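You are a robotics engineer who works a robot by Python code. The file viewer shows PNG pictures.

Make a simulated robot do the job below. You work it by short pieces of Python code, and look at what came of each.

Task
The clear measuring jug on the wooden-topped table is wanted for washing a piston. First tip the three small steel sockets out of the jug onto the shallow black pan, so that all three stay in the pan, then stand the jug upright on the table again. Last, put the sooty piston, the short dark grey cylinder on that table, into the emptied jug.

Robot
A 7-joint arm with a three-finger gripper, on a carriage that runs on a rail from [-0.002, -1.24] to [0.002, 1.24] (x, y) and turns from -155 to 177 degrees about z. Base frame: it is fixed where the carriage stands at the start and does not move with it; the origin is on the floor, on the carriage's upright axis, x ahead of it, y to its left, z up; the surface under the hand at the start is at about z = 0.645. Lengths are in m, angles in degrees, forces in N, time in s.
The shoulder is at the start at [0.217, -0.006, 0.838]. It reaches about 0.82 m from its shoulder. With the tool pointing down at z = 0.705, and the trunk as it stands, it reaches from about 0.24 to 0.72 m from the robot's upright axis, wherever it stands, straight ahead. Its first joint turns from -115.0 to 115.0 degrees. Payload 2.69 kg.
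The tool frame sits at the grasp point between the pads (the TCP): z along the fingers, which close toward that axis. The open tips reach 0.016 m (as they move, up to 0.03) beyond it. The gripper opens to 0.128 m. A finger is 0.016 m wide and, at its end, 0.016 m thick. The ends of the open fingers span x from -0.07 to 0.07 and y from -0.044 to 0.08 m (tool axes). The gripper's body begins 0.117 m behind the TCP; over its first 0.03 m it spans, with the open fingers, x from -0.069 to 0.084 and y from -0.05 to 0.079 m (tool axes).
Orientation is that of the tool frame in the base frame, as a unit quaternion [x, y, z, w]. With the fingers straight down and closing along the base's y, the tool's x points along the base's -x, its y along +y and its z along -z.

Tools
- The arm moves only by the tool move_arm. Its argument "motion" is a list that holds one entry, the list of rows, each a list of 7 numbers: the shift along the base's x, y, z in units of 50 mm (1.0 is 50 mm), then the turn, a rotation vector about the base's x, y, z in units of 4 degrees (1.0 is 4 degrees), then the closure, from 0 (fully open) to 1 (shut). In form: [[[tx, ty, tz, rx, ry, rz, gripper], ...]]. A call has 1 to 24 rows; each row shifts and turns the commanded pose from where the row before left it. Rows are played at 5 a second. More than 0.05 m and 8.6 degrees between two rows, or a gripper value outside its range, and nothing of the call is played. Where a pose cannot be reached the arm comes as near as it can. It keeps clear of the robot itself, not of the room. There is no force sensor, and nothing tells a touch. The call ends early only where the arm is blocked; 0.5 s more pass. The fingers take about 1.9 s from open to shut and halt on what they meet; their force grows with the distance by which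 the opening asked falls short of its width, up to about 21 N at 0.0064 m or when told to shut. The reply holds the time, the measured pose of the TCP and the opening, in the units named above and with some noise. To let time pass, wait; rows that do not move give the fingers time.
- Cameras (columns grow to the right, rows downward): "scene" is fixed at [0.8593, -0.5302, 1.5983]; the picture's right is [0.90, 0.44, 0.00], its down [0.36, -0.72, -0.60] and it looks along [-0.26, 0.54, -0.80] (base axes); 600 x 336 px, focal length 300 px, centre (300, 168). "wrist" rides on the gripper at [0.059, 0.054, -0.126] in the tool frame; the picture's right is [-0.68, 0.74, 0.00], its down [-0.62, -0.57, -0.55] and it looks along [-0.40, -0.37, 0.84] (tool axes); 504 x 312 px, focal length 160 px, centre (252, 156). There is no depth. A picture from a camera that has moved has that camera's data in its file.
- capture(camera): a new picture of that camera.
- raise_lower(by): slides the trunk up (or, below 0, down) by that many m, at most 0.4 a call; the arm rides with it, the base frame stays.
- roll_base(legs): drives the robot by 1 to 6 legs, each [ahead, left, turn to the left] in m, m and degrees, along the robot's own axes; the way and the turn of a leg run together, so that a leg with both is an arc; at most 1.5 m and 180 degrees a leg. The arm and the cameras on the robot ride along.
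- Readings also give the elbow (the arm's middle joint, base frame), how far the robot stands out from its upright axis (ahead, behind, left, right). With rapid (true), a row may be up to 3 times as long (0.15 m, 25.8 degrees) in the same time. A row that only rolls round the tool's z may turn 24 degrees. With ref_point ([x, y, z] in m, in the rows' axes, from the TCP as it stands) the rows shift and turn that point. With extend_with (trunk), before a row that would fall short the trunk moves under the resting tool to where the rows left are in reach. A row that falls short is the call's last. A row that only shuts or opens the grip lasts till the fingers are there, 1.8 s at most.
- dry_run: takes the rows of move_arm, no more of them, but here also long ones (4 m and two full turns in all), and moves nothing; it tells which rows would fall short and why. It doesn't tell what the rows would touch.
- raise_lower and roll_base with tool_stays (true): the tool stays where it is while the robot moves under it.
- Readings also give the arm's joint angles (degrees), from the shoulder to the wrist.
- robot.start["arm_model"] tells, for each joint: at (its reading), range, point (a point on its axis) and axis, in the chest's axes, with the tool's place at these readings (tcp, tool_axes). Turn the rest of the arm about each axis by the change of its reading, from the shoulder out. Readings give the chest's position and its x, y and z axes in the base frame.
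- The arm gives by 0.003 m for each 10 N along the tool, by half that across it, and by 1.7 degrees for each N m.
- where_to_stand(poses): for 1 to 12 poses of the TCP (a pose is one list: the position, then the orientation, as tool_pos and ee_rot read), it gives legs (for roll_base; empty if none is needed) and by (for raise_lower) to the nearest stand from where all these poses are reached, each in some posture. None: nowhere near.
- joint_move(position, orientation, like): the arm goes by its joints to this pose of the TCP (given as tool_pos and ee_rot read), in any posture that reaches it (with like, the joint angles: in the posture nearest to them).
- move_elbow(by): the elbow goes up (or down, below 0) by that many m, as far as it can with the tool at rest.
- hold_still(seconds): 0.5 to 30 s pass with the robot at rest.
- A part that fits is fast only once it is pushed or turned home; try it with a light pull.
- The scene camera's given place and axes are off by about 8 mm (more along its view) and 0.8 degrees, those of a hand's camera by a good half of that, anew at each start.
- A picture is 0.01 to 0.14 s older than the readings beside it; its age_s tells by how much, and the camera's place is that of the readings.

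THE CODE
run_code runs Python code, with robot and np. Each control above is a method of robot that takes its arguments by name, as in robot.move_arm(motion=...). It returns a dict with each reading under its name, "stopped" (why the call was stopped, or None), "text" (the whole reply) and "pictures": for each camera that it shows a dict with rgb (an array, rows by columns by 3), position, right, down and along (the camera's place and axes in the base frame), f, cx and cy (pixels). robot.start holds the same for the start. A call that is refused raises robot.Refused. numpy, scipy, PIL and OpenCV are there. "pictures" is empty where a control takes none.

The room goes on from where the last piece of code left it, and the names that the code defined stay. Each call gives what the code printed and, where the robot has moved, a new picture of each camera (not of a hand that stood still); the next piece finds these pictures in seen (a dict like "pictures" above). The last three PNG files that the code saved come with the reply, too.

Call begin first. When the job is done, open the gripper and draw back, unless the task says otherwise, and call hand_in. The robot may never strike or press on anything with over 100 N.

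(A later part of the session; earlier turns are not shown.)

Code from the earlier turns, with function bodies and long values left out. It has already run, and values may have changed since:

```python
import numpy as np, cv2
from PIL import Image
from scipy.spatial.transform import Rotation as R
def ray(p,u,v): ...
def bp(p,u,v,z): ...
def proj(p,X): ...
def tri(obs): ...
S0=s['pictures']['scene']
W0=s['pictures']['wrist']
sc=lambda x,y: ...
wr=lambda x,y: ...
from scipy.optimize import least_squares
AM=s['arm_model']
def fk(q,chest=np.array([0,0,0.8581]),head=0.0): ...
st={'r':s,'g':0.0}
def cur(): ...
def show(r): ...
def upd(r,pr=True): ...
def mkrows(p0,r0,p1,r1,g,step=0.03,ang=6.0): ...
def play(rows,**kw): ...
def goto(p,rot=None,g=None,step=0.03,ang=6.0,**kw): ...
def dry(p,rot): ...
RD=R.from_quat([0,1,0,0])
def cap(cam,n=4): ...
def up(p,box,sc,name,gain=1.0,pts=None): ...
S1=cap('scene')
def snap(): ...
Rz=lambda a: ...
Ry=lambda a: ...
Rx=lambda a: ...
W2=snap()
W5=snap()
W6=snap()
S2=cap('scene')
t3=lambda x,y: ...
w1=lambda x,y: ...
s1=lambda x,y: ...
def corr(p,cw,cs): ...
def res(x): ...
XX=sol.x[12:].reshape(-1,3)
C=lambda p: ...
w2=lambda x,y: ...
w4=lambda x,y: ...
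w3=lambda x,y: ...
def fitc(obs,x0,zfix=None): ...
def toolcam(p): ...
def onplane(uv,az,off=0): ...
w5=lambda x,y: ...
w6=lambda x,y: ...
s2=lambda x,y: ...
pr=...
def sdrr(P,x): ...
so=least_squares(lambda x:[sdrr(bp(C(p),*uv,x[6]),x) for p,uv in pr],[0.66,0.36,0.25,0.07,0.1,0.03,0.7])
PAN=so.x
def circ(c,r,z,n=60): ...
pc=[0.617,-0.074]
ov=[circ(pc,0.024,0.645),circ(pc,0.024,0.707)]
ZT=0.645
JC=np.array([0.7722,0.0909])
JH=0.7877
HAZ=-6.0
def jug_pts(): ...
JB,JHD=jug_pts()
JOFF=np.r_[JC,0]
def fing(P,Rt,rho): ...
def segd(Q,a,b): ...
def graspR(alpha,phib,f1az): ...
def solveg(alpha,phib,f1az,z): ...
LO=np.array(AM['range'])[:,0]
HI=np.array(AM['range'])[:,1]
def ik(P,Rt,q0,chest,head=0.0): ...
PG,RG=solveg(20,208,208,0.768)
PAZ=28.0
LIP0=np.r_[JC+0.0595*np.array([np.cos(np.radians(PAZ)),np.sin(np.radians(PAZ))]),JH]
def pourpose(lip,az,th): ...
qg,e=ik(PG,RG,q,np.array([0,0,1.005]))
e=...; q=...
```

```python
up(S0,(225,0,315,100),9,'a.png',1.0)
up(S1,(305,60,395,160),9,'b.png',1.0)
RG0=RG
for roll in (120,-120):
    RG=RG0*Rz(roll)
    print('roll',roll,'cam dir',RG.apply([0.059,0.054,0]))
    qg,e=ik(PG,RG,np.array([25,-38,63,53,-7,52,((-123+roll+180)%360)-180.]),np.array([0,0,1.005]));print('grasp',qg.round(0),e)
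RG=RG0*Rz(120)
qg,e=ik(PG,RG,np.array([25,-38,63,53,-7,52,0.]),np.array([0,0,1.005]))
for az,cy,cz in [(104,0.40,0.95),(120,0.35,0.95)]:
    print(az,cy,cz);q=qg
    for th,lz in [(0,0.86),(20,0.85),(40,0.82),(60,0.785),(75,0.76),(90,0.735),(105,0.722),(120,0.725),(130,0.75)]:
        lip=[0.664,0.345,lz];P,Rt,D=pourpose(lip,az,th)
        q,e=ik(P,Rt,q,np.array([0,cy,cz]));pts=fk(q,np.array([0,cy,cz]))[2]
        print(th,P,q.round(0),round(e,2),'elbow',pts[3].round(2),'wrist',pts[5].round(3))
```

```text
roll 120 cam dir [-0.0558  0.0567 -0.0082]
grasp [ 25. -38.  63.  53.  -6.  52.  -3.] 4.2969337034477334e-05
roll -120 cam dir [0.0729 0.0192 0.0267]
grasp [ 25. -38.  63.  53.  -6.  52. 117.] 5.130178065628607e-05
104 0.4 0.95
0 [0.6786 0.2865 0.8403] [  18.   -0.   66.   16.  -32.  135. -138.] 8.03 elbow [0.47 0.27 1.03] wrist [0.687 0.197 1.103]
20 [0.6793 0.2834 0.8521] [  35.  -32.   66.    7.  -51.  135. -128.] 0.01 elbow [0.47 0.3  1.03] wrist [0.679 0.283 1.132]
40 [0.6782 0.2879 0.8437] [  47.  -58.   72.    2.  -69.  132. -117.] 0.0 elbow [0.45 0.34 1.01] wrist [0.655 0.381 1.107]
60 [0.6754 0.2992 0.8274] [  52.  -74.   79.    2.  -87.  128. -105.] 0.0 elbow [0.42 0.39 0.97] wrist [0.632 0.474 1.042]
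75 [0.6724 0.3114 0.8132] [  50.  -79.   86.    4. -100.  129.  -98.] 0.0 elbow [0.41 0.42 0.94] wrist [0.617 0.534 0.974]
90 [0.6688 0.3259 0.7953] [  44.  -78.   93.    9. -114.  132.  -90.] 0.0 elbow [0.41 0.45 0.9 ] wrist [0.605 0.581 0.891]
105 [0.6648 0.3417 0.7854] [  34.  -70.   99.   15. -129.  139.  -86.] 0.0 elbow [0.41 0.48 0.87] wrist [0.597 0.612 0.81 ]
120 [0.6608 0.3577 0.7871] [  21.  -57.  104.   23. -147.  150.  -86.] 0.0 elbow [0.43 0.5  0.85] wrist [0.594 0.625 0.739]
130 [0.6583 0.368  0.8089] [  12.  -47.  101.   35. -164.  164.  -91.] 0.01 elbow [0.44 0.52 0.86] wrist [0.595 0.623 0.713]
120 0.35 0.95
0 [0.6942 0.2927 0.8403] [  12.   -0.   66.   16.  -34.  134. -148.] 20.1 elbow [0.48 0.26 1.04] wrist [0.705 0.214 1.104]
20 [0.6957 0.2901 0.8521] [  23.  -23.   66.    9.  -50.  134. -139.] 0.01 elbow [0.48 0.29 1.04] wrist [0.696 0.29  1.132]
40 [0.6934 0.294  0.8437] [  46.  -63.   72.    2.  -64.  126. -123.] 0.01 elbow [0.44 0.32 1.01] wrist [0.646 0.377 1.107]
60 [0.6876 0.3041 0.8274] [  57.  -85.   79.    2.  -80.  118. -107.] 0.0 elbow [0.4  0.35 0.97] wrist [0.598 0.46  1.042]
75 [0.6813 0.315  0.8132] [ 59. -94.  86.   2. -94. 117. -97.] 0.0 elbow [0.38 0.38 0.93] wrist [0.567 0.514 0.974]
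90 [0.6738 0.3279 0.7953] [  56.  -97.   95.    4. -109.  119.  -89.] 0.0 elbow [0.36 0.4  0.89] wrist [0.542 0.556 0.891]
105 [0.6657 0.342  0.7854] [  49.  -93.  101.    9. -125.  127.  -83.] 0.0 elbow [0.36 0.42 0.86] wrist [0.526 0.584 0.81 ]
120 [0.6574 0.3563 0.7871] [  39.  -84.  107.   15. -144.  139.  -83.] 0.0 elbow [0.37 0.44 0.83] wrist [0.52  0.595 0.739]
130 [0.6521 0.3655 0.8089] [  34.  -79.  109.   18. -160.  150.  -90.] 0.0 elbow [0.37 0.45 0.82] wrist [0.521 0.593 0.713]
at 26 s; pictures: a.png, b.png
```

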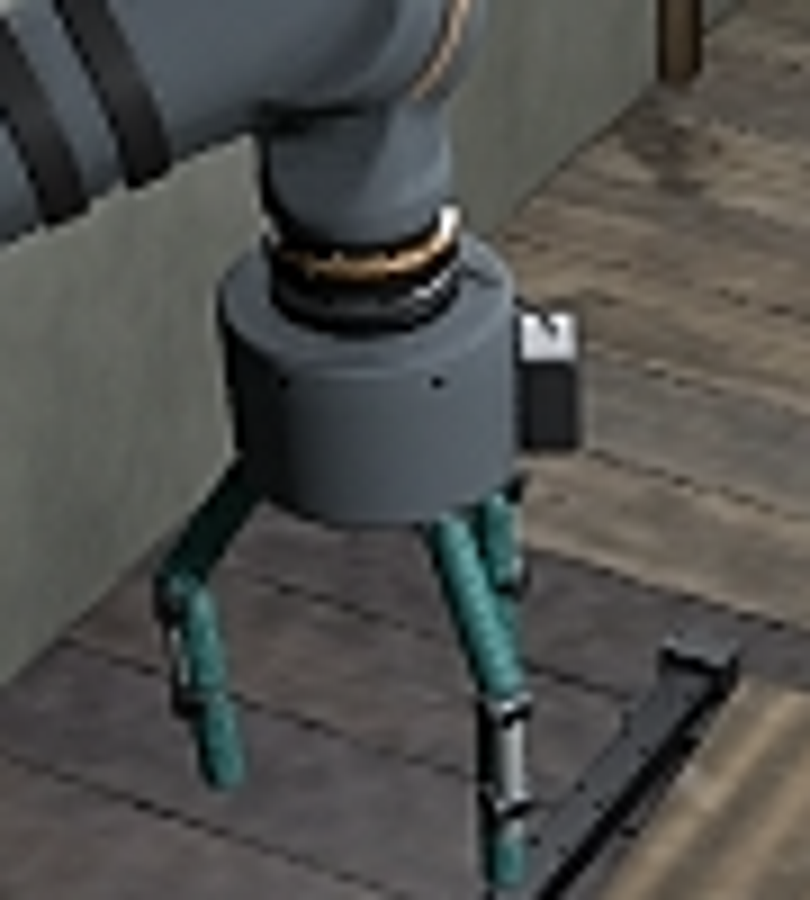

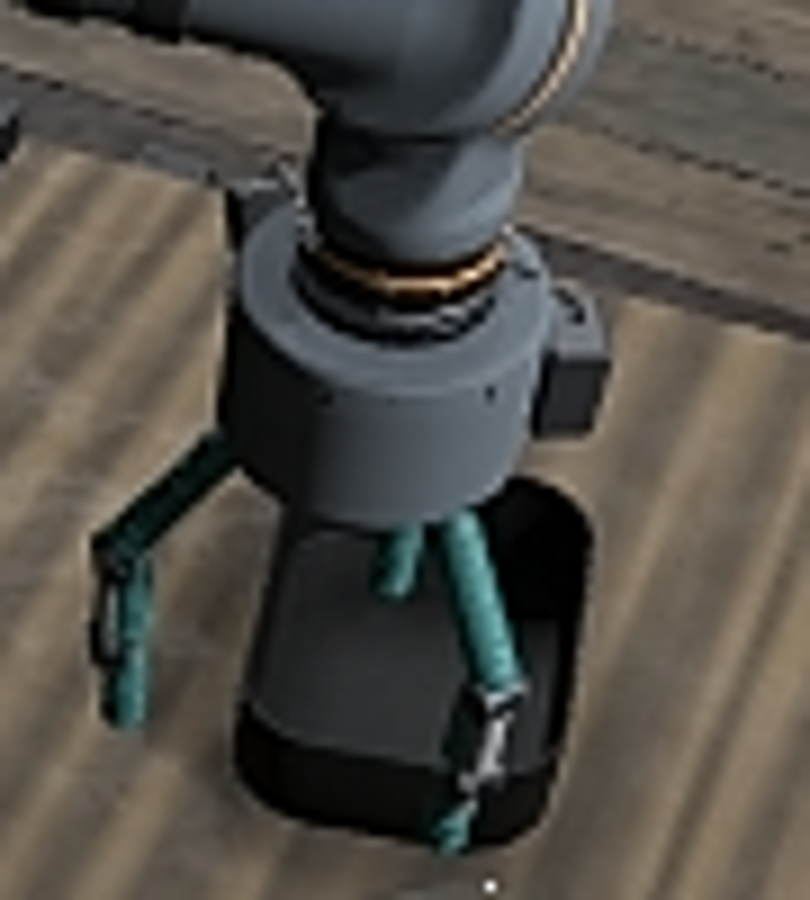

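```python
PG,RG=solveg(20,140,140,0.767)
PAZ=-40.0
LIP0=np.r_[JC+0.0595*np.array([np.cos(np.radians(PAZ)),np.sin(np.radians(PAZ))]),JH]
def ik(P,Rt,q0,chest,head=0.0):
    def f(q):
        pos,rot,pts=fk(q,chest,head)
        return np.r_[(pos-P)*1000,(R.from_matrix(rot)*Rt.inv()).as_rotvec(degrees=True)*3,(q-q0)*0.01,(q[0]-8)*0.01]
    so=least_squares(f,np.clip(q0,LO+.1,HI-.1),bounds=(LO,HI));return so.x,np.linalg.norm(so.fun[:6])
# obstacle clouds
def panrim():
    P=[]
    for k,(sx,sy) in enumerate([(1,1),(-1,1),(-1,-1),(1,-1)]):
        for a in np.radians(np.linspace(90*k,90*k+90,15)):
            P.append([sx*(PAN[3]-PAN[5])+PAN[5]*np.cos(a),sy*(PAN[4]-PAN[5])+PAN[5]*np.sin(a),0])
    P=np.array(P+P[:1]);Q=np.vstack([np.linspace(a,b,max(2,int(np.linalg.norm(b-a)/0.004))) for a,b in zip(P[:-1],P[1:])])
    return Rz(np.degrees(PAN[2])).apply(Q)+[PAN[0],PAN[1],PAN[6]+0.002]
PR=panrim()
from scipy.spatial import cKDTree
PT=cKDTree(PR)
def clear(P,Rt,D):
    jb=P+D.apply(JB[::3]+JOFF-PG);jh=P+D.apply(JHD+JOFF-PG)
    body=P+Rt.apply(np.vstack([circ([0,0],0.052,z) for z in np.linspace(-0.117,-0.33,25)]))
    fg=np.vstack([np.linspace(a,b,12) for a,b in fing(P,Rt,0.078)])
    return 'jug %.3f handle %.3f (zmin %.3f) body %.3f (zmin %.3f) fingers %.3f'%(PT.query(jb)[0].min(),PT.query(jh)[0].min(),jh[:,2].min(),PT.query(body)[0].min(),body[:,2].min(),PT.query(fg)[0].min()-0.01)
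qg,e=ik(PG,RG,np.array([10,-20,63,53,-7,52,-50.]),np.array([0,0.1,1.005]));print('grasp',qg.round(0),e)
for az,cy,cz in [(-95,0.25,0.98),(-105,0.25,0.98)]:
    print(az,cy,cz);q=qg
    for th,lz in [(0,0.865),(20,0.85),(40,0.825),(60,0.79),(75,0.76),(90,0.735),(100,0.725),(110,0.72),(120,0.74),(130,0.77)]:
        lip=[0.656,0.39,lz];P,Rt,D=pourpose(lip,az,th)
        q,e=ik(P,Rt,q,np.array([0,cy,cz]));pts=fk(q,np.array([0,cy,cz]))[2]
        print(th,q.round(0),round(e,2),'el',pts[3].round(2),'wr',pts[5].round(3),clear(P,Rt,D))
```

```text
a 20 140 140 P [0.7717 0.0913 0.767 ] open 0.1247 wrist [0.6983 0.1529 1.0301]
   contact [-0.0421  0.0359  0.7334] from tip 0.0 tipz 0.7334 open clear 0.0019 handle 0.1127
   contact [0.0544 0.0242 0.7877] from tip 0.0205 tipz 0.7695 open clear 0.0016 handle 0.0134
   contact [-0.0154 -0.0575  0.7877] from tip 0.0208 tipz 0.7695 open clear 0.0016 handle 0.0803
grasp [  9. -18.  61.  58. -35.  57. -45.] 0.001741206651228629
-95 0.25 0.98
0 [-26.  -0.  69.  16. -65. 131. -20.] 5.83 el [0.45 0.44 1.05] wr [0.659 0.541 1.108] jug 0.025 handle 0.050 (zmin 0.745) body 0.248 (zmin 0.936) fingers 0.116
20 [-45.  34.  72.   2. -50. 134. -34.] 0.01 el [0.45 0.41 1.03] wr [0.661 0.453 1.131] jug 0.025 handle 0.034 (zmin 0.728) body 0.271 (zmin 0.968) fingers 0.139
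40 [-56.  59.  75.   2. -25. 128. -39.] 0.01 el [0.43 0.36 1.02] wr [0.653 0.354 1.111] jug 0.031 handle 0.020 (zmin 0.715) body 0.249 (zmin 0.940) fingers 0.123
60 [-58.  72.  82.   2.  -4. 125. -47.] 0.01 el [0.42 0.31 0.99] wr [0.644 0.259 1.046] jug 0.048 handle 0.014 (zmin 0.706) body 0.196 (zmin 0.888) fingers 0.096
75 [-55.  75.  90.   2.   9. 127. -55.] 0.0 el [0.42 0.28 0.95] wr [0.639 0.197 0.973] jug 0.047 handle 0.013 (zmin 0.702) body 0.144 (zmin 0.837) fingers 0.071
90 [-46.  71.  99.   2.  18. 132. -66.] 0.0 el [0.42 0.25 0.9 ] wr [0.635 0.149 0.891] jug 0.044 handle 0.010 (zmin 0.707) body 0.091 (zmin 0.786) fingers 0.050
100 [-38.  65. 105.   2.  22. 136. -73.] 0.0 el [0.42 0.23 0.87] wr [0.633 0.125 0.836] jug 0.046 handle 0.011 (zmin 0.699) body 0.061 (zmin 0.757) fingers 0.041
110 [-28.  55. 111.   2.  26. 141. -80.] 0.0 el [0.43 0.21 0.84] wr [0.631 0.11  0.784] jug 0.051 handle 0.011 (zmin 0.696) body 0.034 (zmin 0.732) fingers 0.037
120 [-21.  46. 115.   2.  30. 148. -85.] 0.0 el [0.43 0.2  0.83] wr [0.631 0.103 0.754] jug 0.065 handle 0.029 (zmin 0.719) body 0.031 (zmin 0.694) fingers 0.046
130 [-16.  40. 117.   2.  33. 156. -91.] 0.0 el [0.43 0.19 0.82] wr [0.631 0.105 0.734] jug 0.090 handle 0.059 (zmin 0.753) body 0.036 (zmin 0.668) fingers 0.064
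-105 0.25 0.98
0 [-25.  -0.  69.  16. -63. 129. -10.] 17.86 el [0.46 0.43 1.05] wr [0.665 0.529 1.109] jug 0.025 handle 0.053 (zmin 0.745) body 0.247 (zmin 0.936) fingers 0.114
20 [-37.  25.  72.   2. -50. 134. -22.] 0.02 el [0.46 0.41 1.03] wr [0.672 0.451 1.131] jug 0.025 handle 0.034 (zmin 0.728) body 0.271 (zmin 0.968) fingers 0.139
40 [-58.  62.  75.   2. -22. 122. -27.] 0.01 el [0.43 0.37 1.02] wr [0.647 0.355 1.111] jug 0.029 handle 0.018 (zmin 0.715) body 0.248 (zmin 0.940) fingers 0.123
60 [-67.  82.  82.   2.   1. 116. -35.] 0.01 el [0.4  0.32 0.99] wr [0.622 0.263 1.046] jug 0.046 handle 0.017 (zmin 0.706) body 0.195 (zmin 0.888) fingers 0.096
75 [-67.  89.  90.   2.  16. 116. -44.] 0.01 el [0.39 0.29 0.95] wr [0.606 0.203 0.973] jug 0.046 handle 0.015 (zmin 0.702) body 0.143 (zmin 0.837) fingers 0.071
90 [-62.  88.  99.   2.  27. 120. -55.] 0.0 el [0.38 0.26 0.9 ] wr [0.593 0.156 0.891] jug 0.044 handle 0.010 (zmin 0.707) body 0.091 (zmin 0.786) fingers 0.050
100 [-55.  84. 105.   2.  32. 125. -64.] 0.0 el [0.38 0.25 0.87] wr [0.587 0.133 0.836] jug 0.047 handle 0.009 (zmin 0.699) body 0.061 (zmin 0.757) fingers 0.042
110 [-47.  77. 111.   2.  36. 132. -72.] 0.0 el [0.39 0.23 0.84] wr [0.583 0.118 0.784] jug 0.053 handle 0.012 (zmin 0.696) body 0.034 (zmin 0.732) fingers 0.037
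120 [-41.  72. 115.   2.  38. 139. -79.] 0.0 el [0.39 0.23 0.83] wr [0.581 0.112 0.754] jug 0.068 handle 0.029 (zmin 0.719) body 0.031 (zmin 0.694) fingers 0.048
130 [-37.  68. 117.   2.  41. 148. -84.] 0.0 el [0.39 0.22 0.82] wr [0.582 0.114 0.734] jug 0.092 handle 0.059 (zmin 0.753) body 0.036 (zmin 0.668) fingers 0.065
at 26 s; pictures: none, as the robot has not moved
```

```python
goto([0.58,0.25,0.90],RD)
r=upd(robot.roll_base(legs=[[0,0.2,0]],tool_stays=True))
ZA=RG.apply([0,0,1])
PRE=PG-ZA*0.085
print(PRE,dry(PRE+[0,0,0.01],RG))
```

```text
{'t': 27.9, 'tool_pos': [0.5802, 0.2489, 0.8998], 'ee_rot': [0.003, 1.0, 0.003, -0.001], 'gripper_width': 0.1282, 'joint angles': [1.4, -36.0, 38.9, 66.8, -25.4, 88.3, 9.0], 'elbow': [0.3877, 0.1135, 1.2062], 'chest position': [0.0004, 0.0002, 1.0084], 'robot x, y, heading': [-0.0006, -0.0021, 0.1], 'stopped': None}
{'t': 32.3, 'tool_pos': [0.5784, 0.251, 0.8995], 'ee_rot': [0.002, 1.0, 0.003, -0.003], 'gripper_width': 0.1282, 'joint angles': [21.8, -37.6, 27.4, 87.8, -21.2, 76.7, -5.7], 'elbow': [0.3638, 0.1863, 1.2475], 'chest position': [0.0002, 0.202, 1.0072], 'robot x, y, heading': [-0.0001, 0.2029, 0.0], 'stopped': None}
[0.7494 0.11   0.8469] every row is in reach
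at 32 s; pictures: scene, wrist
```

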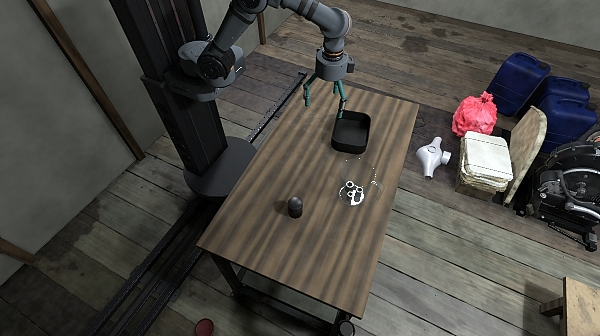

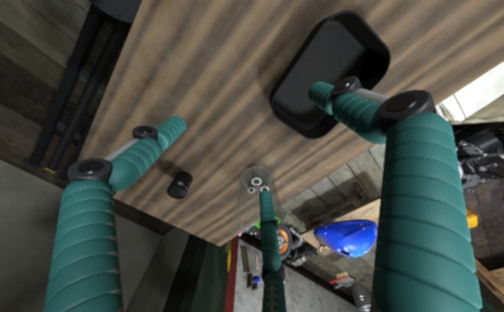

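```python
def meas(n=8):
    rs=[robot.capture(camera='wrist') for _ in range(n)]
    if 'tool_pos' not in rs[0]:
        ps=[r['pictures']['wrist'] for r in rs]; rs=[robot.hold_still(seconds=0.5) for _ in range(n)]
    else: ps=[r['pictures']['wrist'] for r in rs]
    P=np.mean([r['tool_pos'] for r in rs],0);Q=R.from_quat([r['ee_rot'] for r in rs]).mean()
    r=dict(rs[-1]);r['tool_pos']=list(P);r['ee_rot']=list(Q.as_quat());st['r']=r
    p=dict(ps[-1]); p['rgb']=np.mean([q['rgb'].astype(float) for q in ps],0).round().astype(np.uint8)
    for k in ['position','right','down','along']: p[k]=np.mean([q[k] for q in ps],0)
    p['tool']=(P,Q)
    print('meas',P,'sd',np.std([r['tool_pos'] for r in rs],0),'open',np.mean([r['gripper_width'] for r in rs]).round(4))
    return p
goto(PRE+[0,0,0.02],RG)
meas(3)
goto(PRE,RG)
W7=meas()
print((cur()[0]-PRE)*1000,(cur()[1]*RG.inv()).as_rotvec(degrees=True))
up(C(W7),(170,40,350,200),6,'a.png',2.0,[circ(JC,0.0595,JH,90),XX[:3],circ(JC,0.048,ZT)])
```

```text
{'t': 34.8, 'tool_pos': [0.7509, 0.1079, 0.8662], 'ee_rot': [-0.416, 0.893, -0.157, 0.075], 'gripper_width': 0.1282, 'joint angles': [21.4, -24.4, 48.8, 59.9, -34.4, 67.3, -58.5], 'elbow': [0.4455, 0.1578, 1.1703], 'chest position': [0.0, 0.2021, 1.0073], 'robot x, y, heading': [-0.0001, 0.2029, 0.0], 'stopped': None}
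meas [0.751  0.1081 0.8665] sd [0.     0.0001 0.    ] open 0.1282
{'t': 36.9, 'tool_pos': [0.7495, 0.1097, 0.8473], 'ee_rot': [-0.416, 0.893, -0.158, 0.072], 'gripper_width': 0.1282, 'joint angles': [21.8, -25.3, 50.2, 61.7, -34.4, 64.2, -55.6], 'elbow': [0.4493, 0.1595, 1.1665], 'chest position': [0.0001, 0.2023, 1.0072], 'robot x, y, heading': [-0.0001, 0.203, 0.0], 'stopped': None}
meas [0.7494 0.1096 0.8475] sd [0. 0. 0.] open 0.1282
[-0.0235 -0.4137  0.6261] [-0.0651  0.2625 -0.0821]
at 41 s; pictures: scene, wrist, a.png
```

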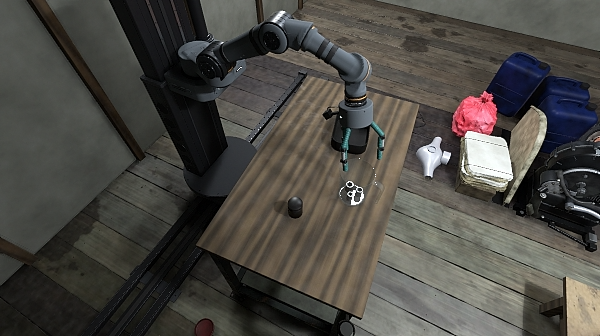

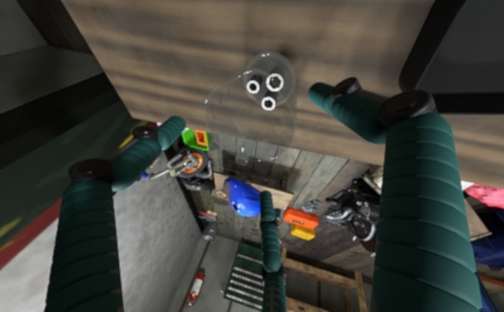

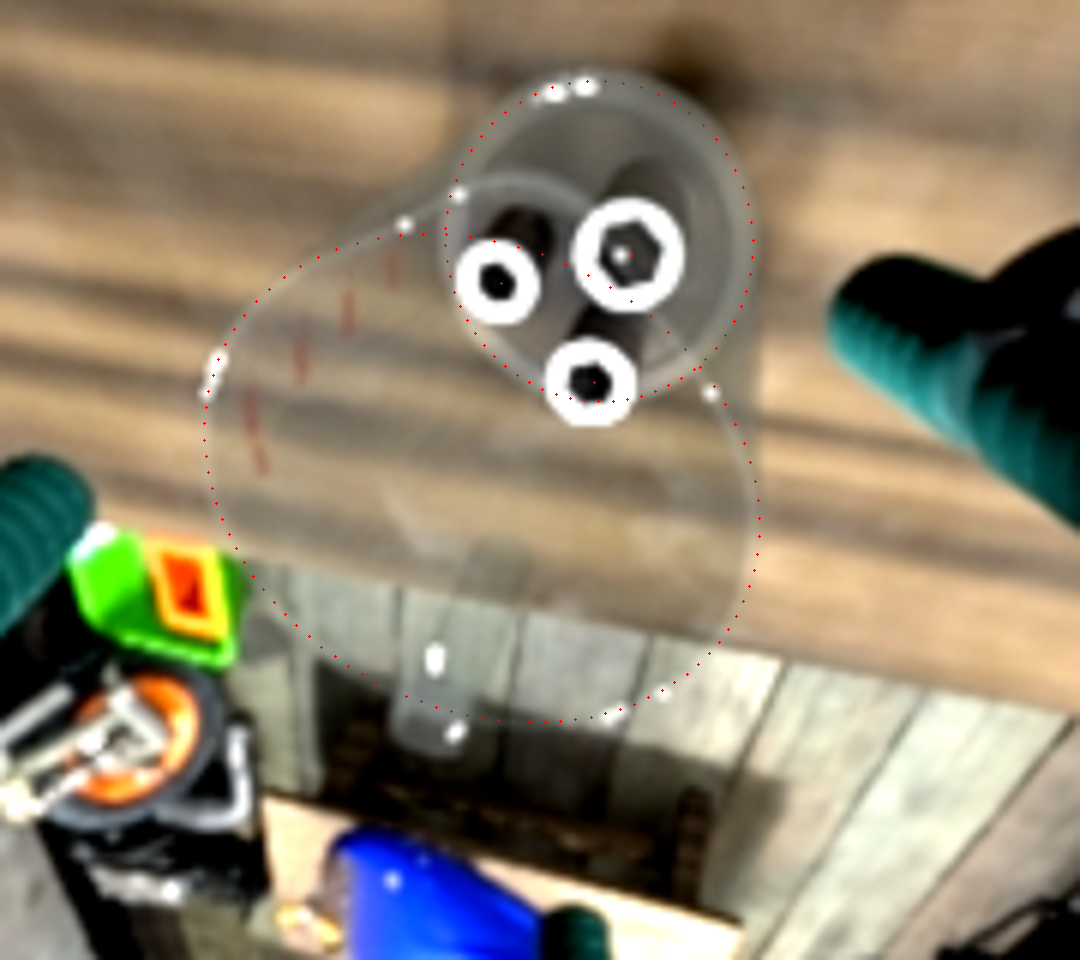

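```python
goto(PG-ZA*0.032,RG,step=0.008)
W8=meas(3)
print((cur()[0]-(PG-ZA*0.032))*1000,(cur()[1]*RG.inv()).as_rotvec(degrees=True))
P_,R_=cur()
tips=[a for a,b in fing(P_,R_,0.072)]
up(C(W8),(150,50,360,240),5,'a.png',2.0,[circ(JC,0.0595,JH,90),XX[:3],np.array(tips)])
S3=cap('scene');up(C(S3),(315,120,405,220),9,'b.png',1.5,[circ(JC,0.0595,JH,60),XX[:3],np.array(tips)])
```

```text
{'t': 42.8, 'tool_pos': [0.7643, 0.1013, 0.7966], 'ee_rot': [-0.415, 0.893, -0.157, 0.075], 'gripper_width': 0.1282, 'joint angles': [22.0, -24.2, 57.3, 59.5, -32.9, 57.6, -53.2], 'elbow': [0.4644, 0.1534, 1.1312], 'chest position': [0.0, 0.2022, 1.0072], 'robot x, y, heading': [-0.0001, 0.2029, 0.0], 'stopped': None}
meas [0.7643 0.1016 0.7965] sd [0. 0. 0.] open 0.1282
[ 1.0029  3.2507 -0.5702] [ 0.1341 -0.1647 -0.1122]
at 44 s; pictures: scene, wrist, a.png, b.png
```

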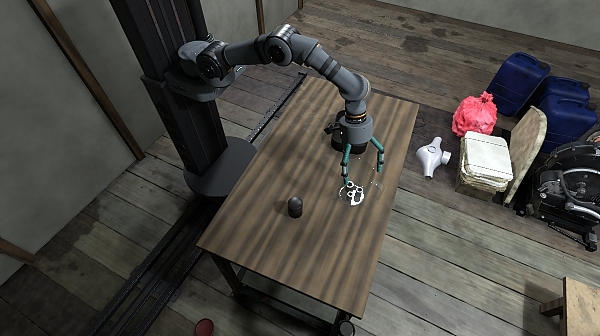

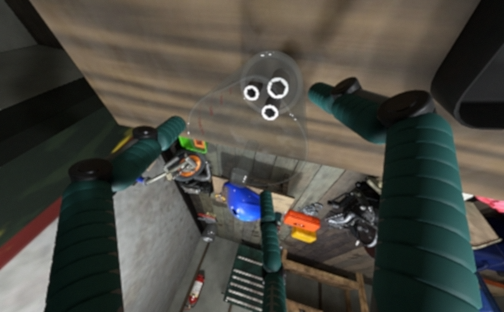

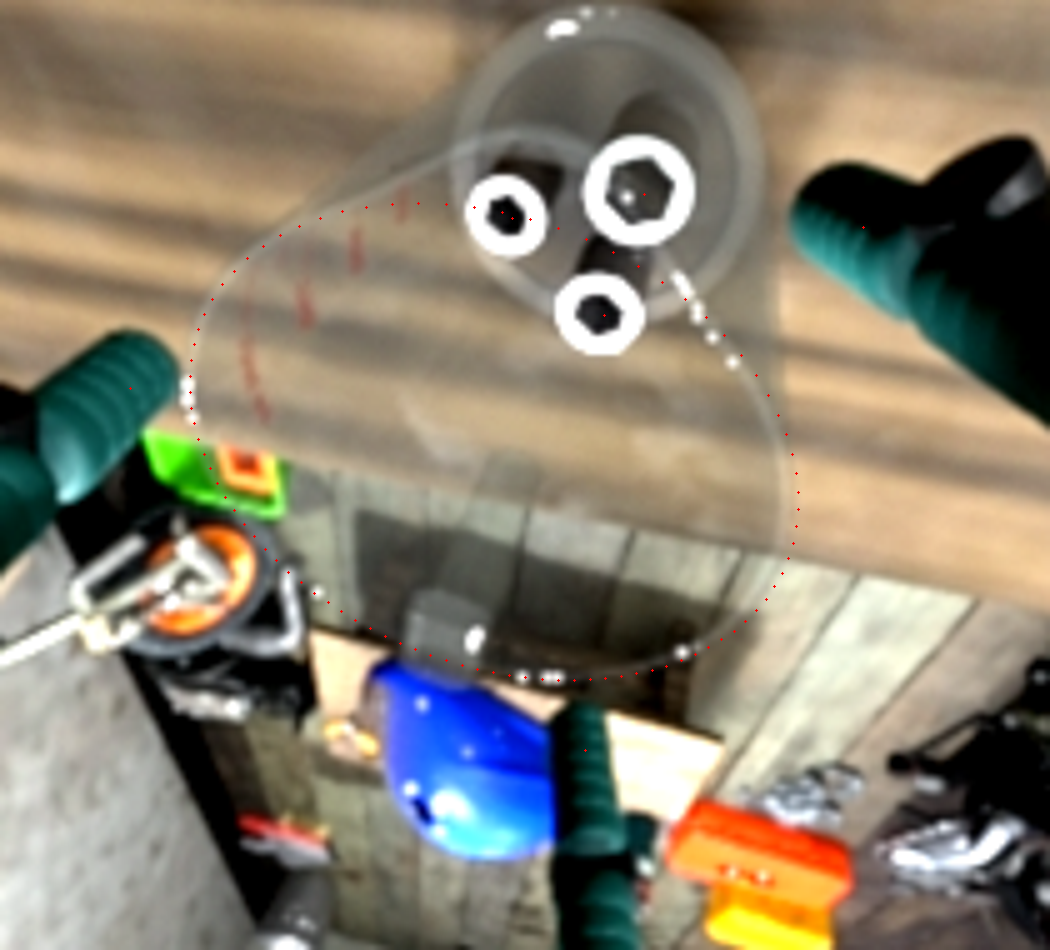

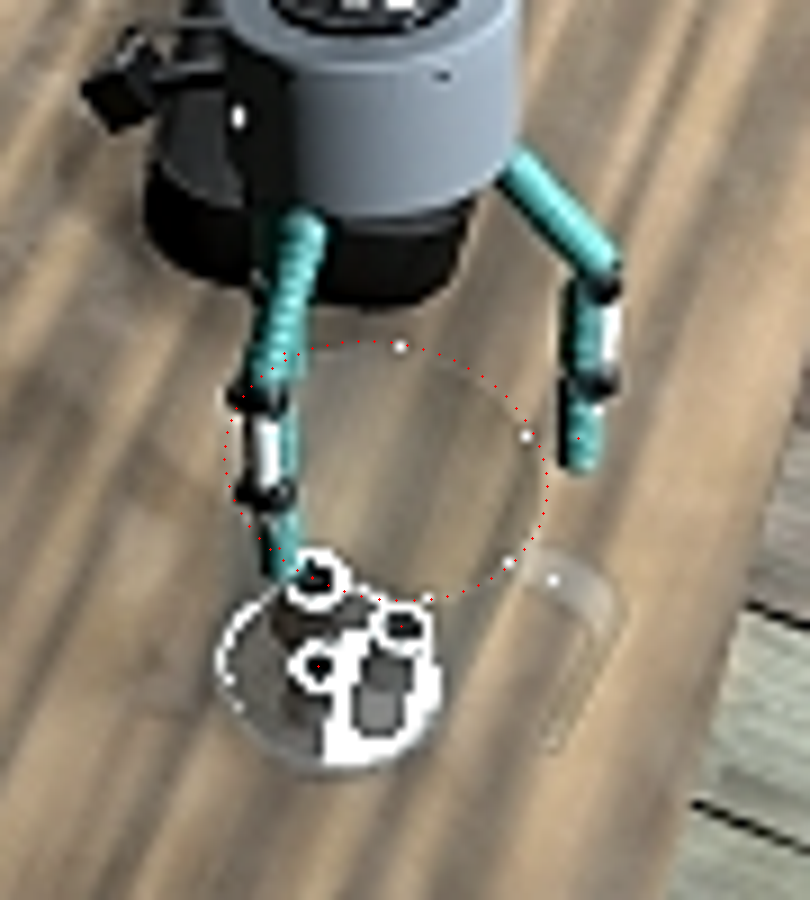

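```python
PG2=PG+[0,-0.0008,0]
def err(P,Rt): 
    p,r=cur();print('  err mm',((p-P)*1000).round(1),'deg',(r*Rt.inv()).as_rotvec(degrees=True).round(2))
for d in (0.032,0.032):
    goto(PG2-ZA*d,RG,step=0.004); meas(1); err(PG2-ZA*d,RG)
```

```text
{'t': 45.0, 'tool_pos': [0.7619, 0.095, 0.7978], 'ee_rot': [-0.415, 0.893, -0.157, 0.075], 'gripper_width': 0.1282, 'joint angles': [22.6, -24.4, 56.8, 60.3, -32.7, 57.1, -53.4], 'elbow': [0.4651, 0.1504, 1.1382], 'chest position': [0.0001, 0.2022, 1.0072], 'robot x, y, heading': [-0.0001, 0.2029, 0.0], 'stopped': None}
meas [0.762  0.0951 0.7976] sd [0. 0. 0.] open 0.1282
  err mm [-1.3 -2.4  0.5] deg [ 0.13 -0.16 -0.11]
{'t': 46.0, 'tool_pos': [0.7634, 0.0995, 0.7959], 'ee_rot': [-0.42, 0.89, -0.162, 0.071], 'gripper_width': 0.1282, 'joint angles': [21.9, -24.2, 57.2, 59.7, -33.6, 57.7, -53.4], 'elbow': [0.4659, 0.1544, 1.1335], 'chest position': [0.0003, 0.2025, 1.0072], 'robot x, y, heading': [-0.0001, 0.203, 0.0], 'stopped': None}
meas [0.7633 0.0992 0.796 ] sd [0. 0. 0.] open 0.1282
  err mm [ 0.   1.7 -1.1] deg [-0.66  0.07  0.43]
at 47 s; pictures: scene, wrist
```

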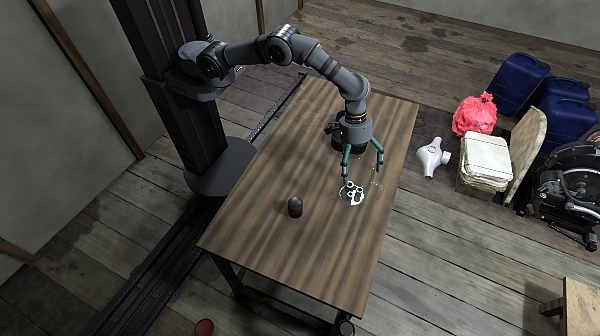

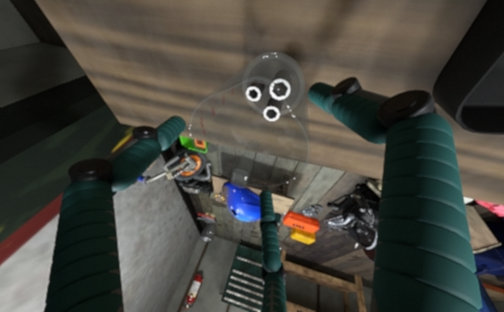

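```python
cmd={'p':PG2-ZA*0.032+np.array([0.0004,0.0013,-0.0005]),'r':R.from_rotvec([-0.26,0.08,0.18],degrees=True)*RG}
def go(p,rot=None,g=None,step=0.03,ang=6.0,**kw):
    if rot is None: rot=cmd['r']
    if g is not None: st['g']=g
    r=play(mkrows(cmd['p'],cmd['r'],p,rot,st['g'],step,ang),**kw)
    cmd['p']=np.array(p,float);cmd['r']=rot
    if r['stopped']: cmd['p'],cmd['r']=cur()
    err(np.array(p),rot)
    return r
go(PG2-ZA*0.020,RG,step=0.003)
W9=meas(2)
up(C(W9),(150,50,360,240),5,'a.png',2.0,[circ(JC,0.0595,JH,90),XX[:3]])
```

```text
{'t': 47.7, 'tool_pos': [0.7653, 0.0957, 0.7838], 'ee_rot': [-0.42, 0.891, -0.157, 0.071], 'gripper_width': 0.1282, 'joint angles': [21.9, -23.4, 59.1, 58.6, -32.7, 56.8, -54.0], 'elbow': [0.4676, 0.1504, 1.1226], 'chest position': [0.0002, 0.2023, 1.0072], 'robot x, y, heading': [-0.0001, 0.2029, 0.0], 'stopped': None}
  err mm [-1.1  0.8 -2. ] deg [-0.13  0.32  0.42]
meas [0.7652 0.0958 0.784 ] sd [0. 0. 0.] open 0.1282
at 49 s; pictures: scene, wrist, a.png
```

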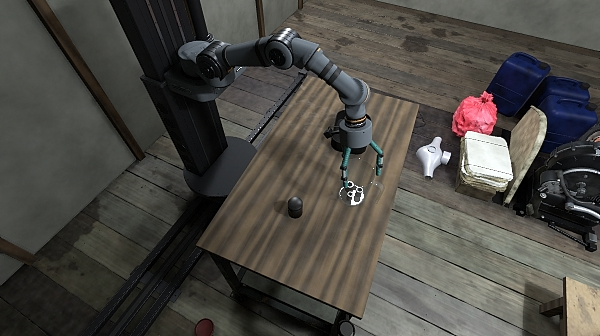

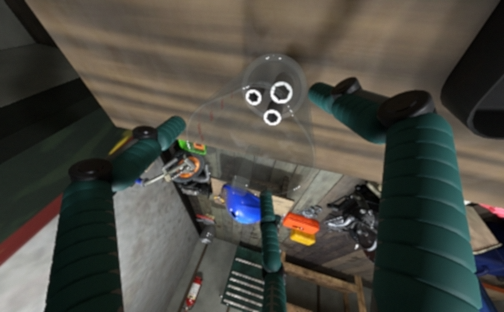

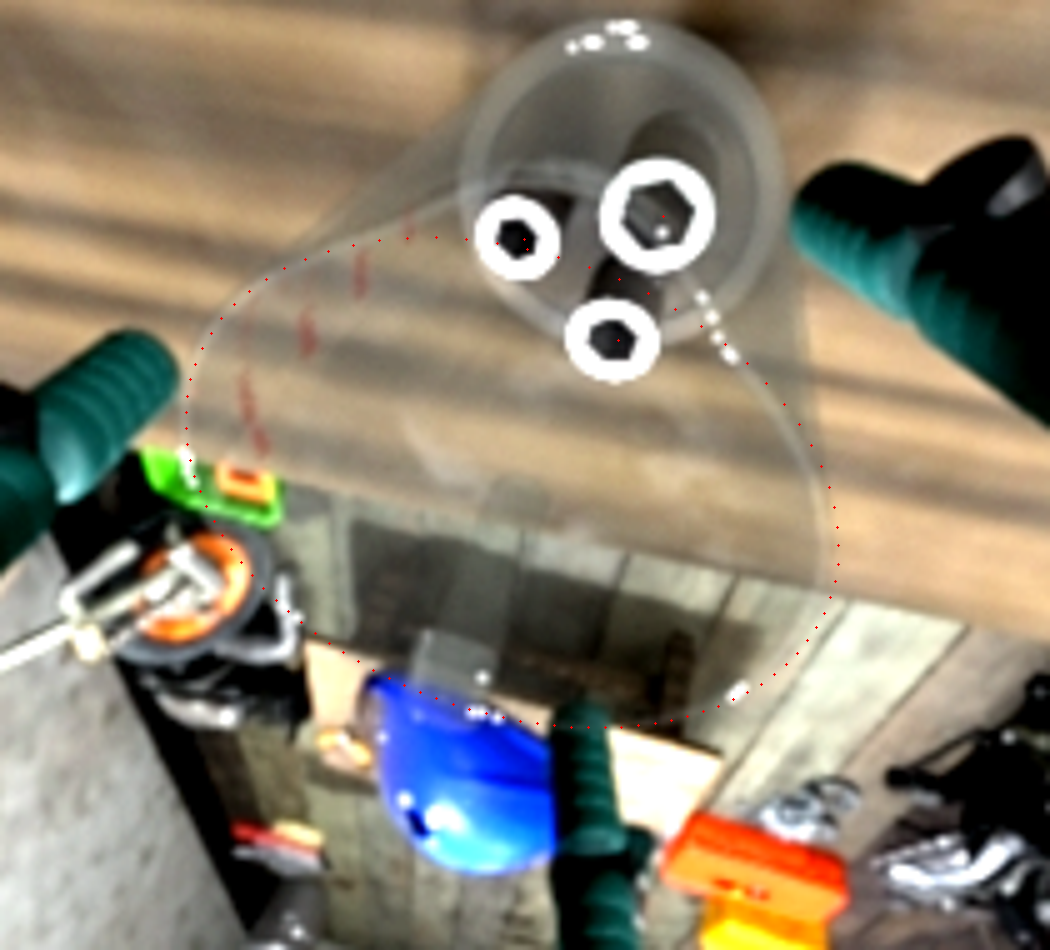

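```python
go(PG2-ZA*0.002,RG,step=0.003)
W10=meas(2)
up(C(W10),(150,50,360,240),5,'a.png',2.0,[circ(JC,0.0595,JH,90),XX[:3]])
S3=cap('scene');up(C(S3),(315,120,405,220),9,'b.png',1.5,[circ(JC,0.0595,JH,60),XX[:3]])
```

```text
{'t': 50.2, 'tool_pos': [0.77, 0.0901, 0.7681], 'ee_rot': [-0.417, 0.892, -0.156, 0.073], 'gripper_width': 0.1282, 'joint angles': [21.6, -22.6, 61.7, 57.0, -32.3, 55.3, -53.5], 'elbow': [0.4752, 0.1456, 1.112], 'chest position': [0.0001, 0.2022, 1.0072], 'robot x, y, heading': [-0.0001, 0.2029, 0.0], 'stopped': None}
  err mm [-1.2 -0.9 -0.8] deg [0.11 0.12 0.11]
meas [0.77   0.0901 0.7681] sd [0. 0. 0.] open 0.1282
at 51 s; pictures: scene, wrist, a.png, b.png
```

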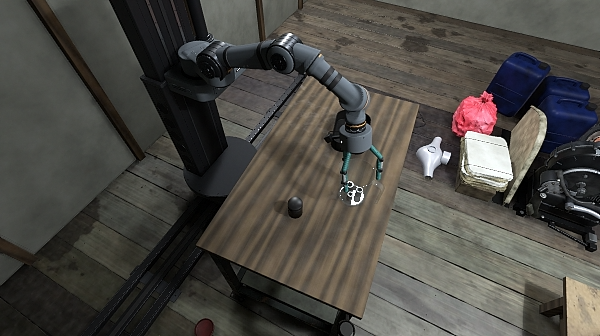

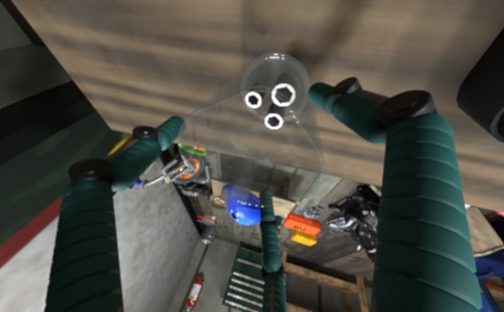

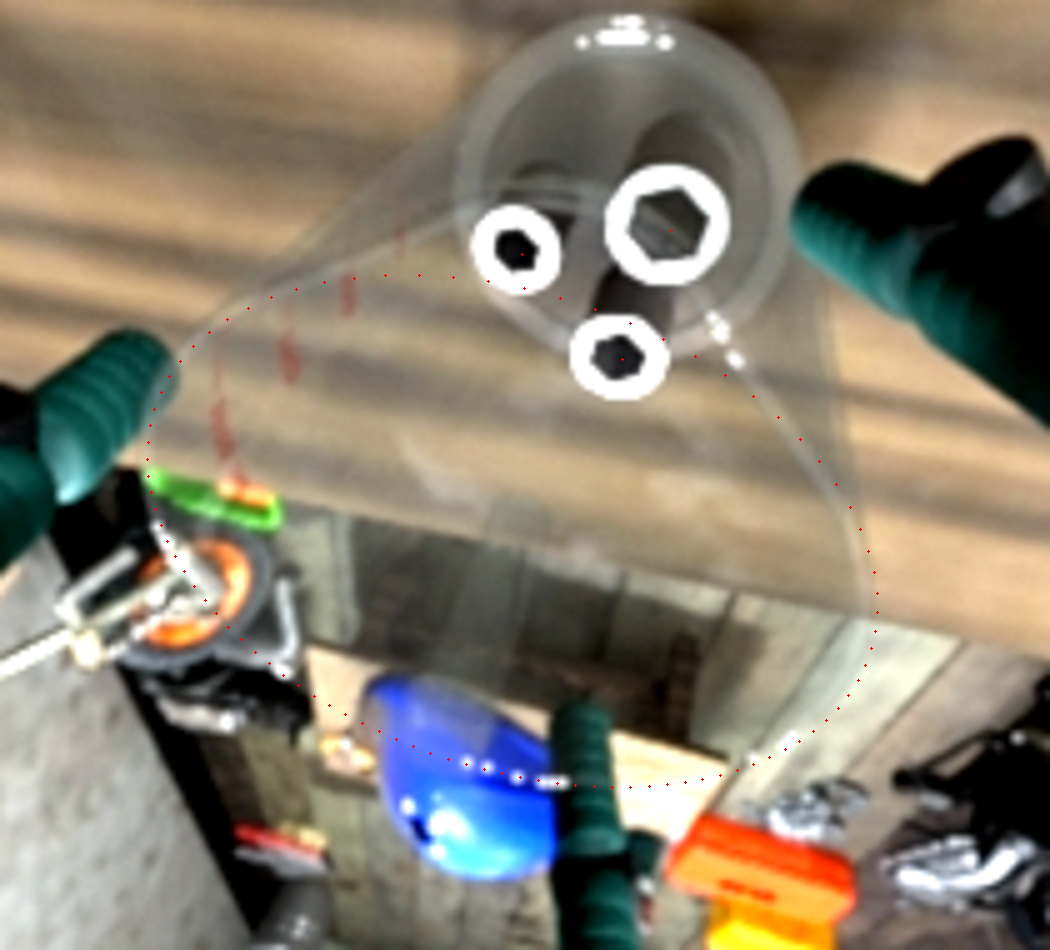

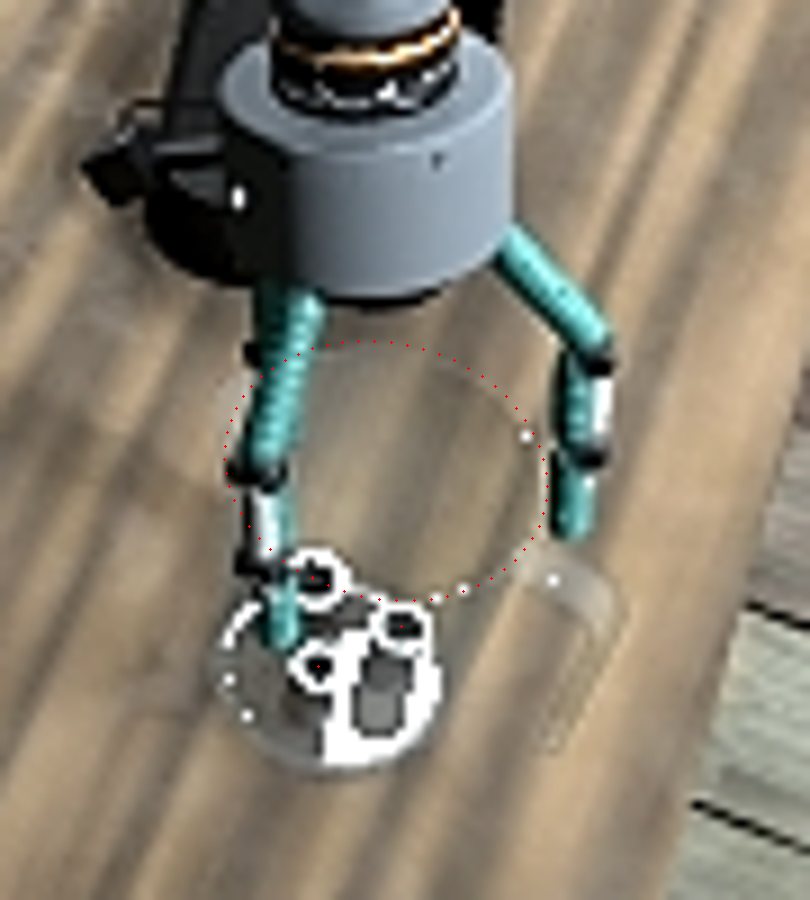

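```python
def grip(gs):
    st['g']=gs[-1]
    return play([[0,0,0,0,0,0,g] for g in gs])
grip([0.04,0.04,0.07,0.07,0.1,0.1,0.16,0.16,0.16])
W11=meas(2)
up(C(W11),(150,50,360,240),5,'a.png',2.0,[circ(JC,0.0595,JH,90),XX[:3]])
S3=cap('scene');up(C(S3),(315,120,405,220),9,'b.png',1.5,[circ(JC,0.0595,JH,60),XX[:3]])
```

```text
{'t': 53.8, 'tool_pos': [0.7689, 0.091, 0.769], 'ee_rot': [-0.417, 0.892, -0.155, 0.073], 'gripper_width': 0.1242, 'joint angles': [21.5, -22.4, 61.7, 56.8, -32.2, 55.5, -53.7], 'elbow': [0.4749, 0.146, 1.1144], 'chest position': [0.0, 0.2023, 1.0072], 'robot x, y, heading': [-0.0001, 0.2029, 0.0], 'stopped': None}
meas [0.7689 0.091  0.769 ] sd [0.     0.0001 0.    ] open 0.1242
at 55 s; pictures: scene, wrist, a.png, b.png
```

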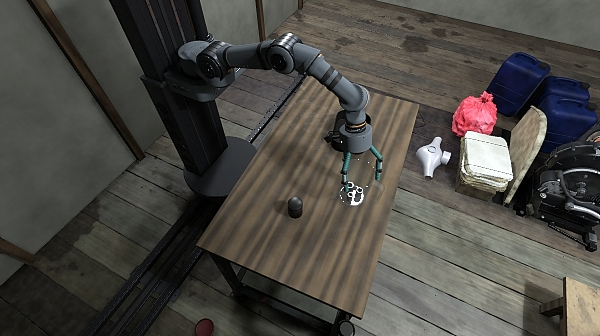

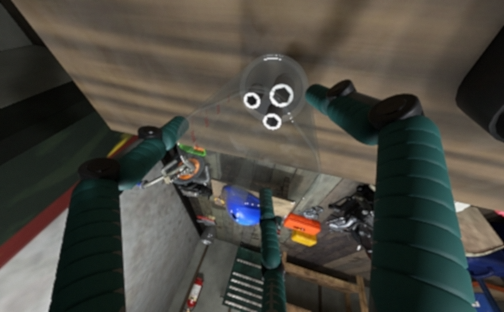

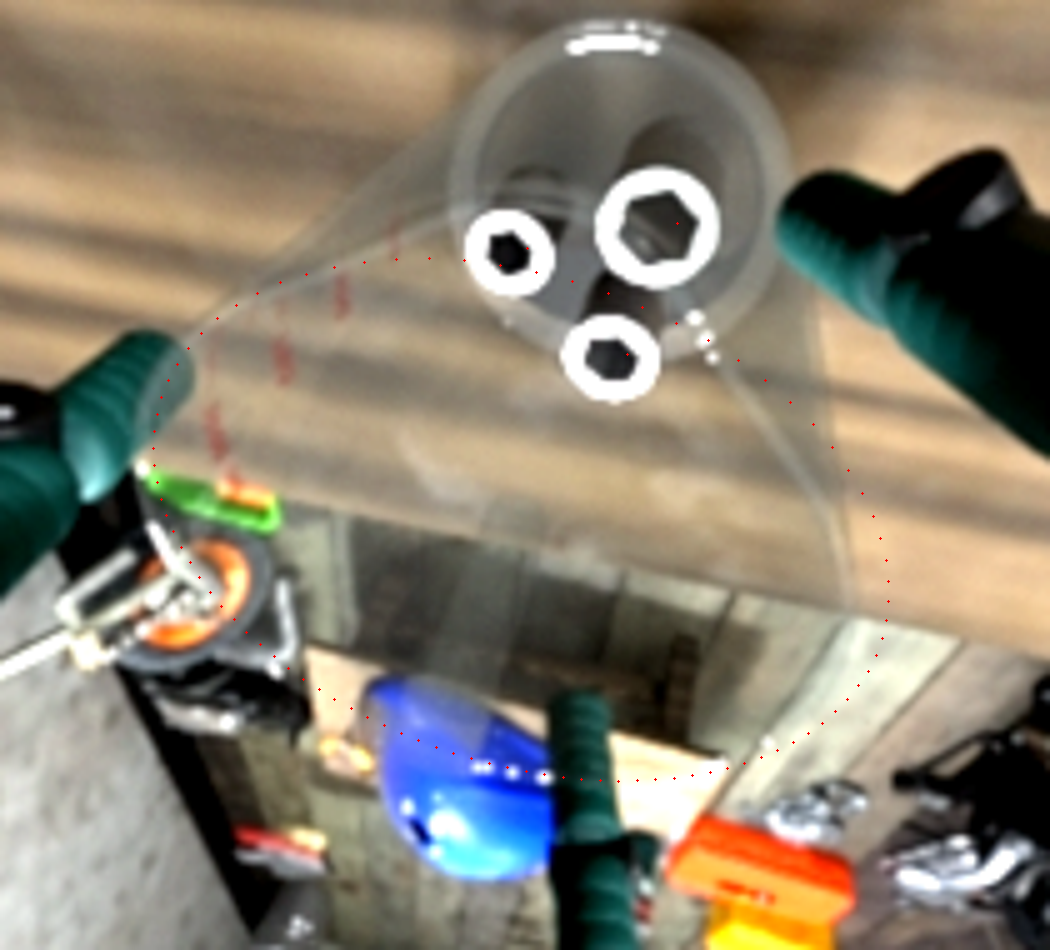

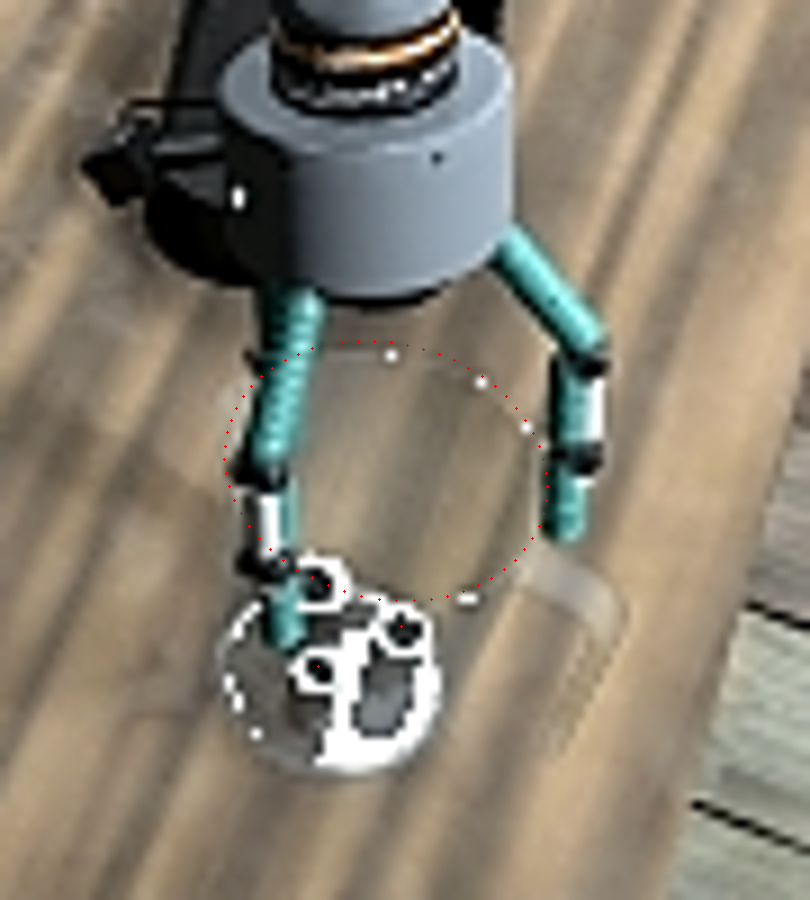

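```python
GP,GR=cur(); GCMD=(cmd['p'].copy(),cmd['r'])
go(cmd['p']+[0,0,0.02],step=0.005)
W12=meas(2)
robot.hold_still(seconds=3)
W13=meas(2)
def side(ps,box,sc,name,gain=1.5):
    ims=[]
    for p in ps:
        up(p,box,sc,'tmp.jpg',gain);ims.append(np.array(Image.open('tmp.jpg')))
    Image.fromarray(np.hstack(ims)).save(name)
side([W11,W12,W13],(160,40,340,220),3,'a.png')
```

```text
{'t': 56.1, 'tool_pos': [0.7683, 0.0913, 0.7882], 'ee_rot': [-0.417, 0.892, -0.156, 0.072], 'gripper_width': 0.1229, 'joint angles': [21.2, -22.0, 59.4, 56.9, -32.4, 58.1, -55.4], 'elbow': [0.4698, 0.1463, 1.126], 'chest position': [0.0005, 0.2023, 1.0072], 'robot x, y, heading': [-0.0001, 0.2029, 0.0], 'stopped': None}
  err mm [-2.9  0.3 -0.7] deg [0.06 0.22 0.09]
meas [0.7686 0.0912 0.7879] sd [0.     0.0001 0.    ] open 0.1229
meas [0.7686 0.0912 0.7878] sd [0. 0. 0.] open 0.1229
at 64 s; pictures: scene, wrist, a.png
```

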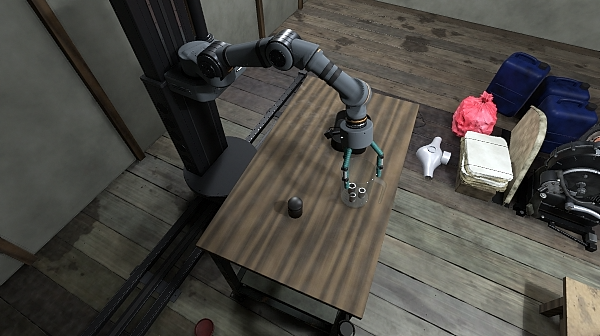

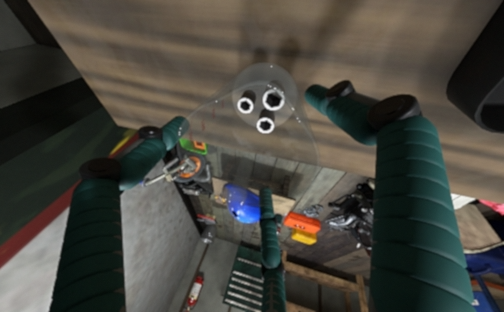

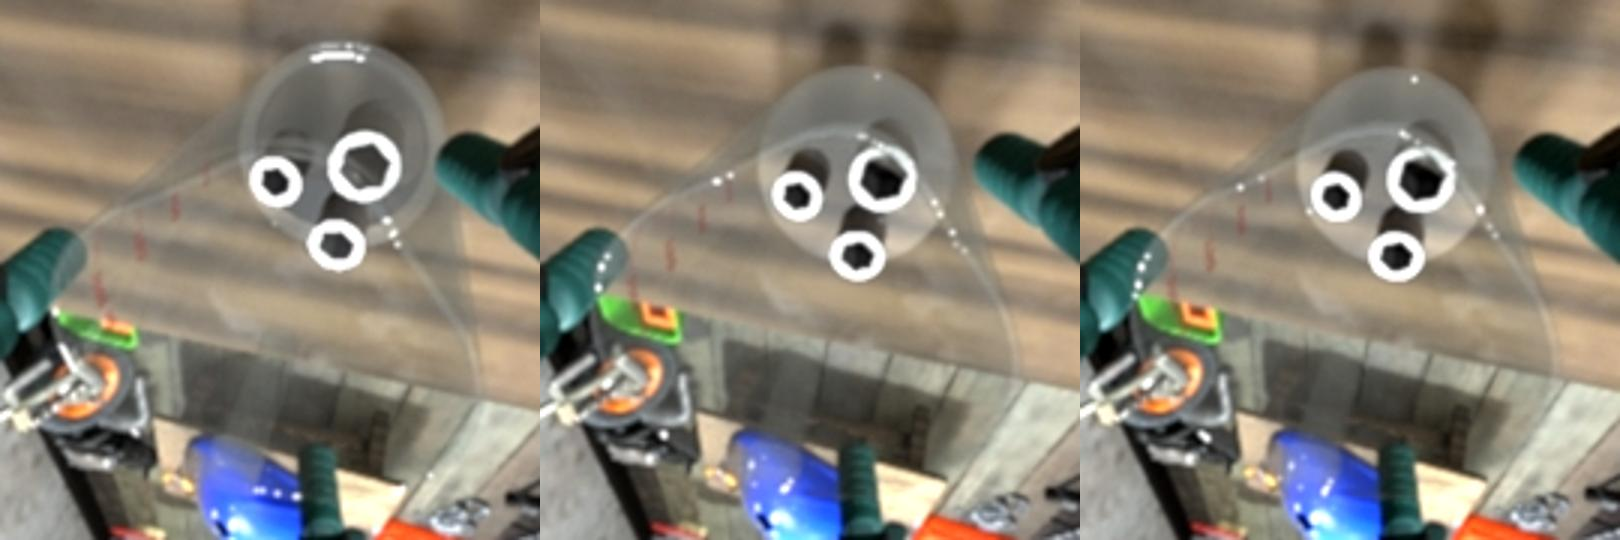

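```python
S4=cap('scene')
up(C(W13),(150,50,360,240),5,'a.png',2.0)
up(C(S4),(315,120,405,220),9,'b.png',2.0)
```

```text
at 67 s; pictures: a.png, b.png
```

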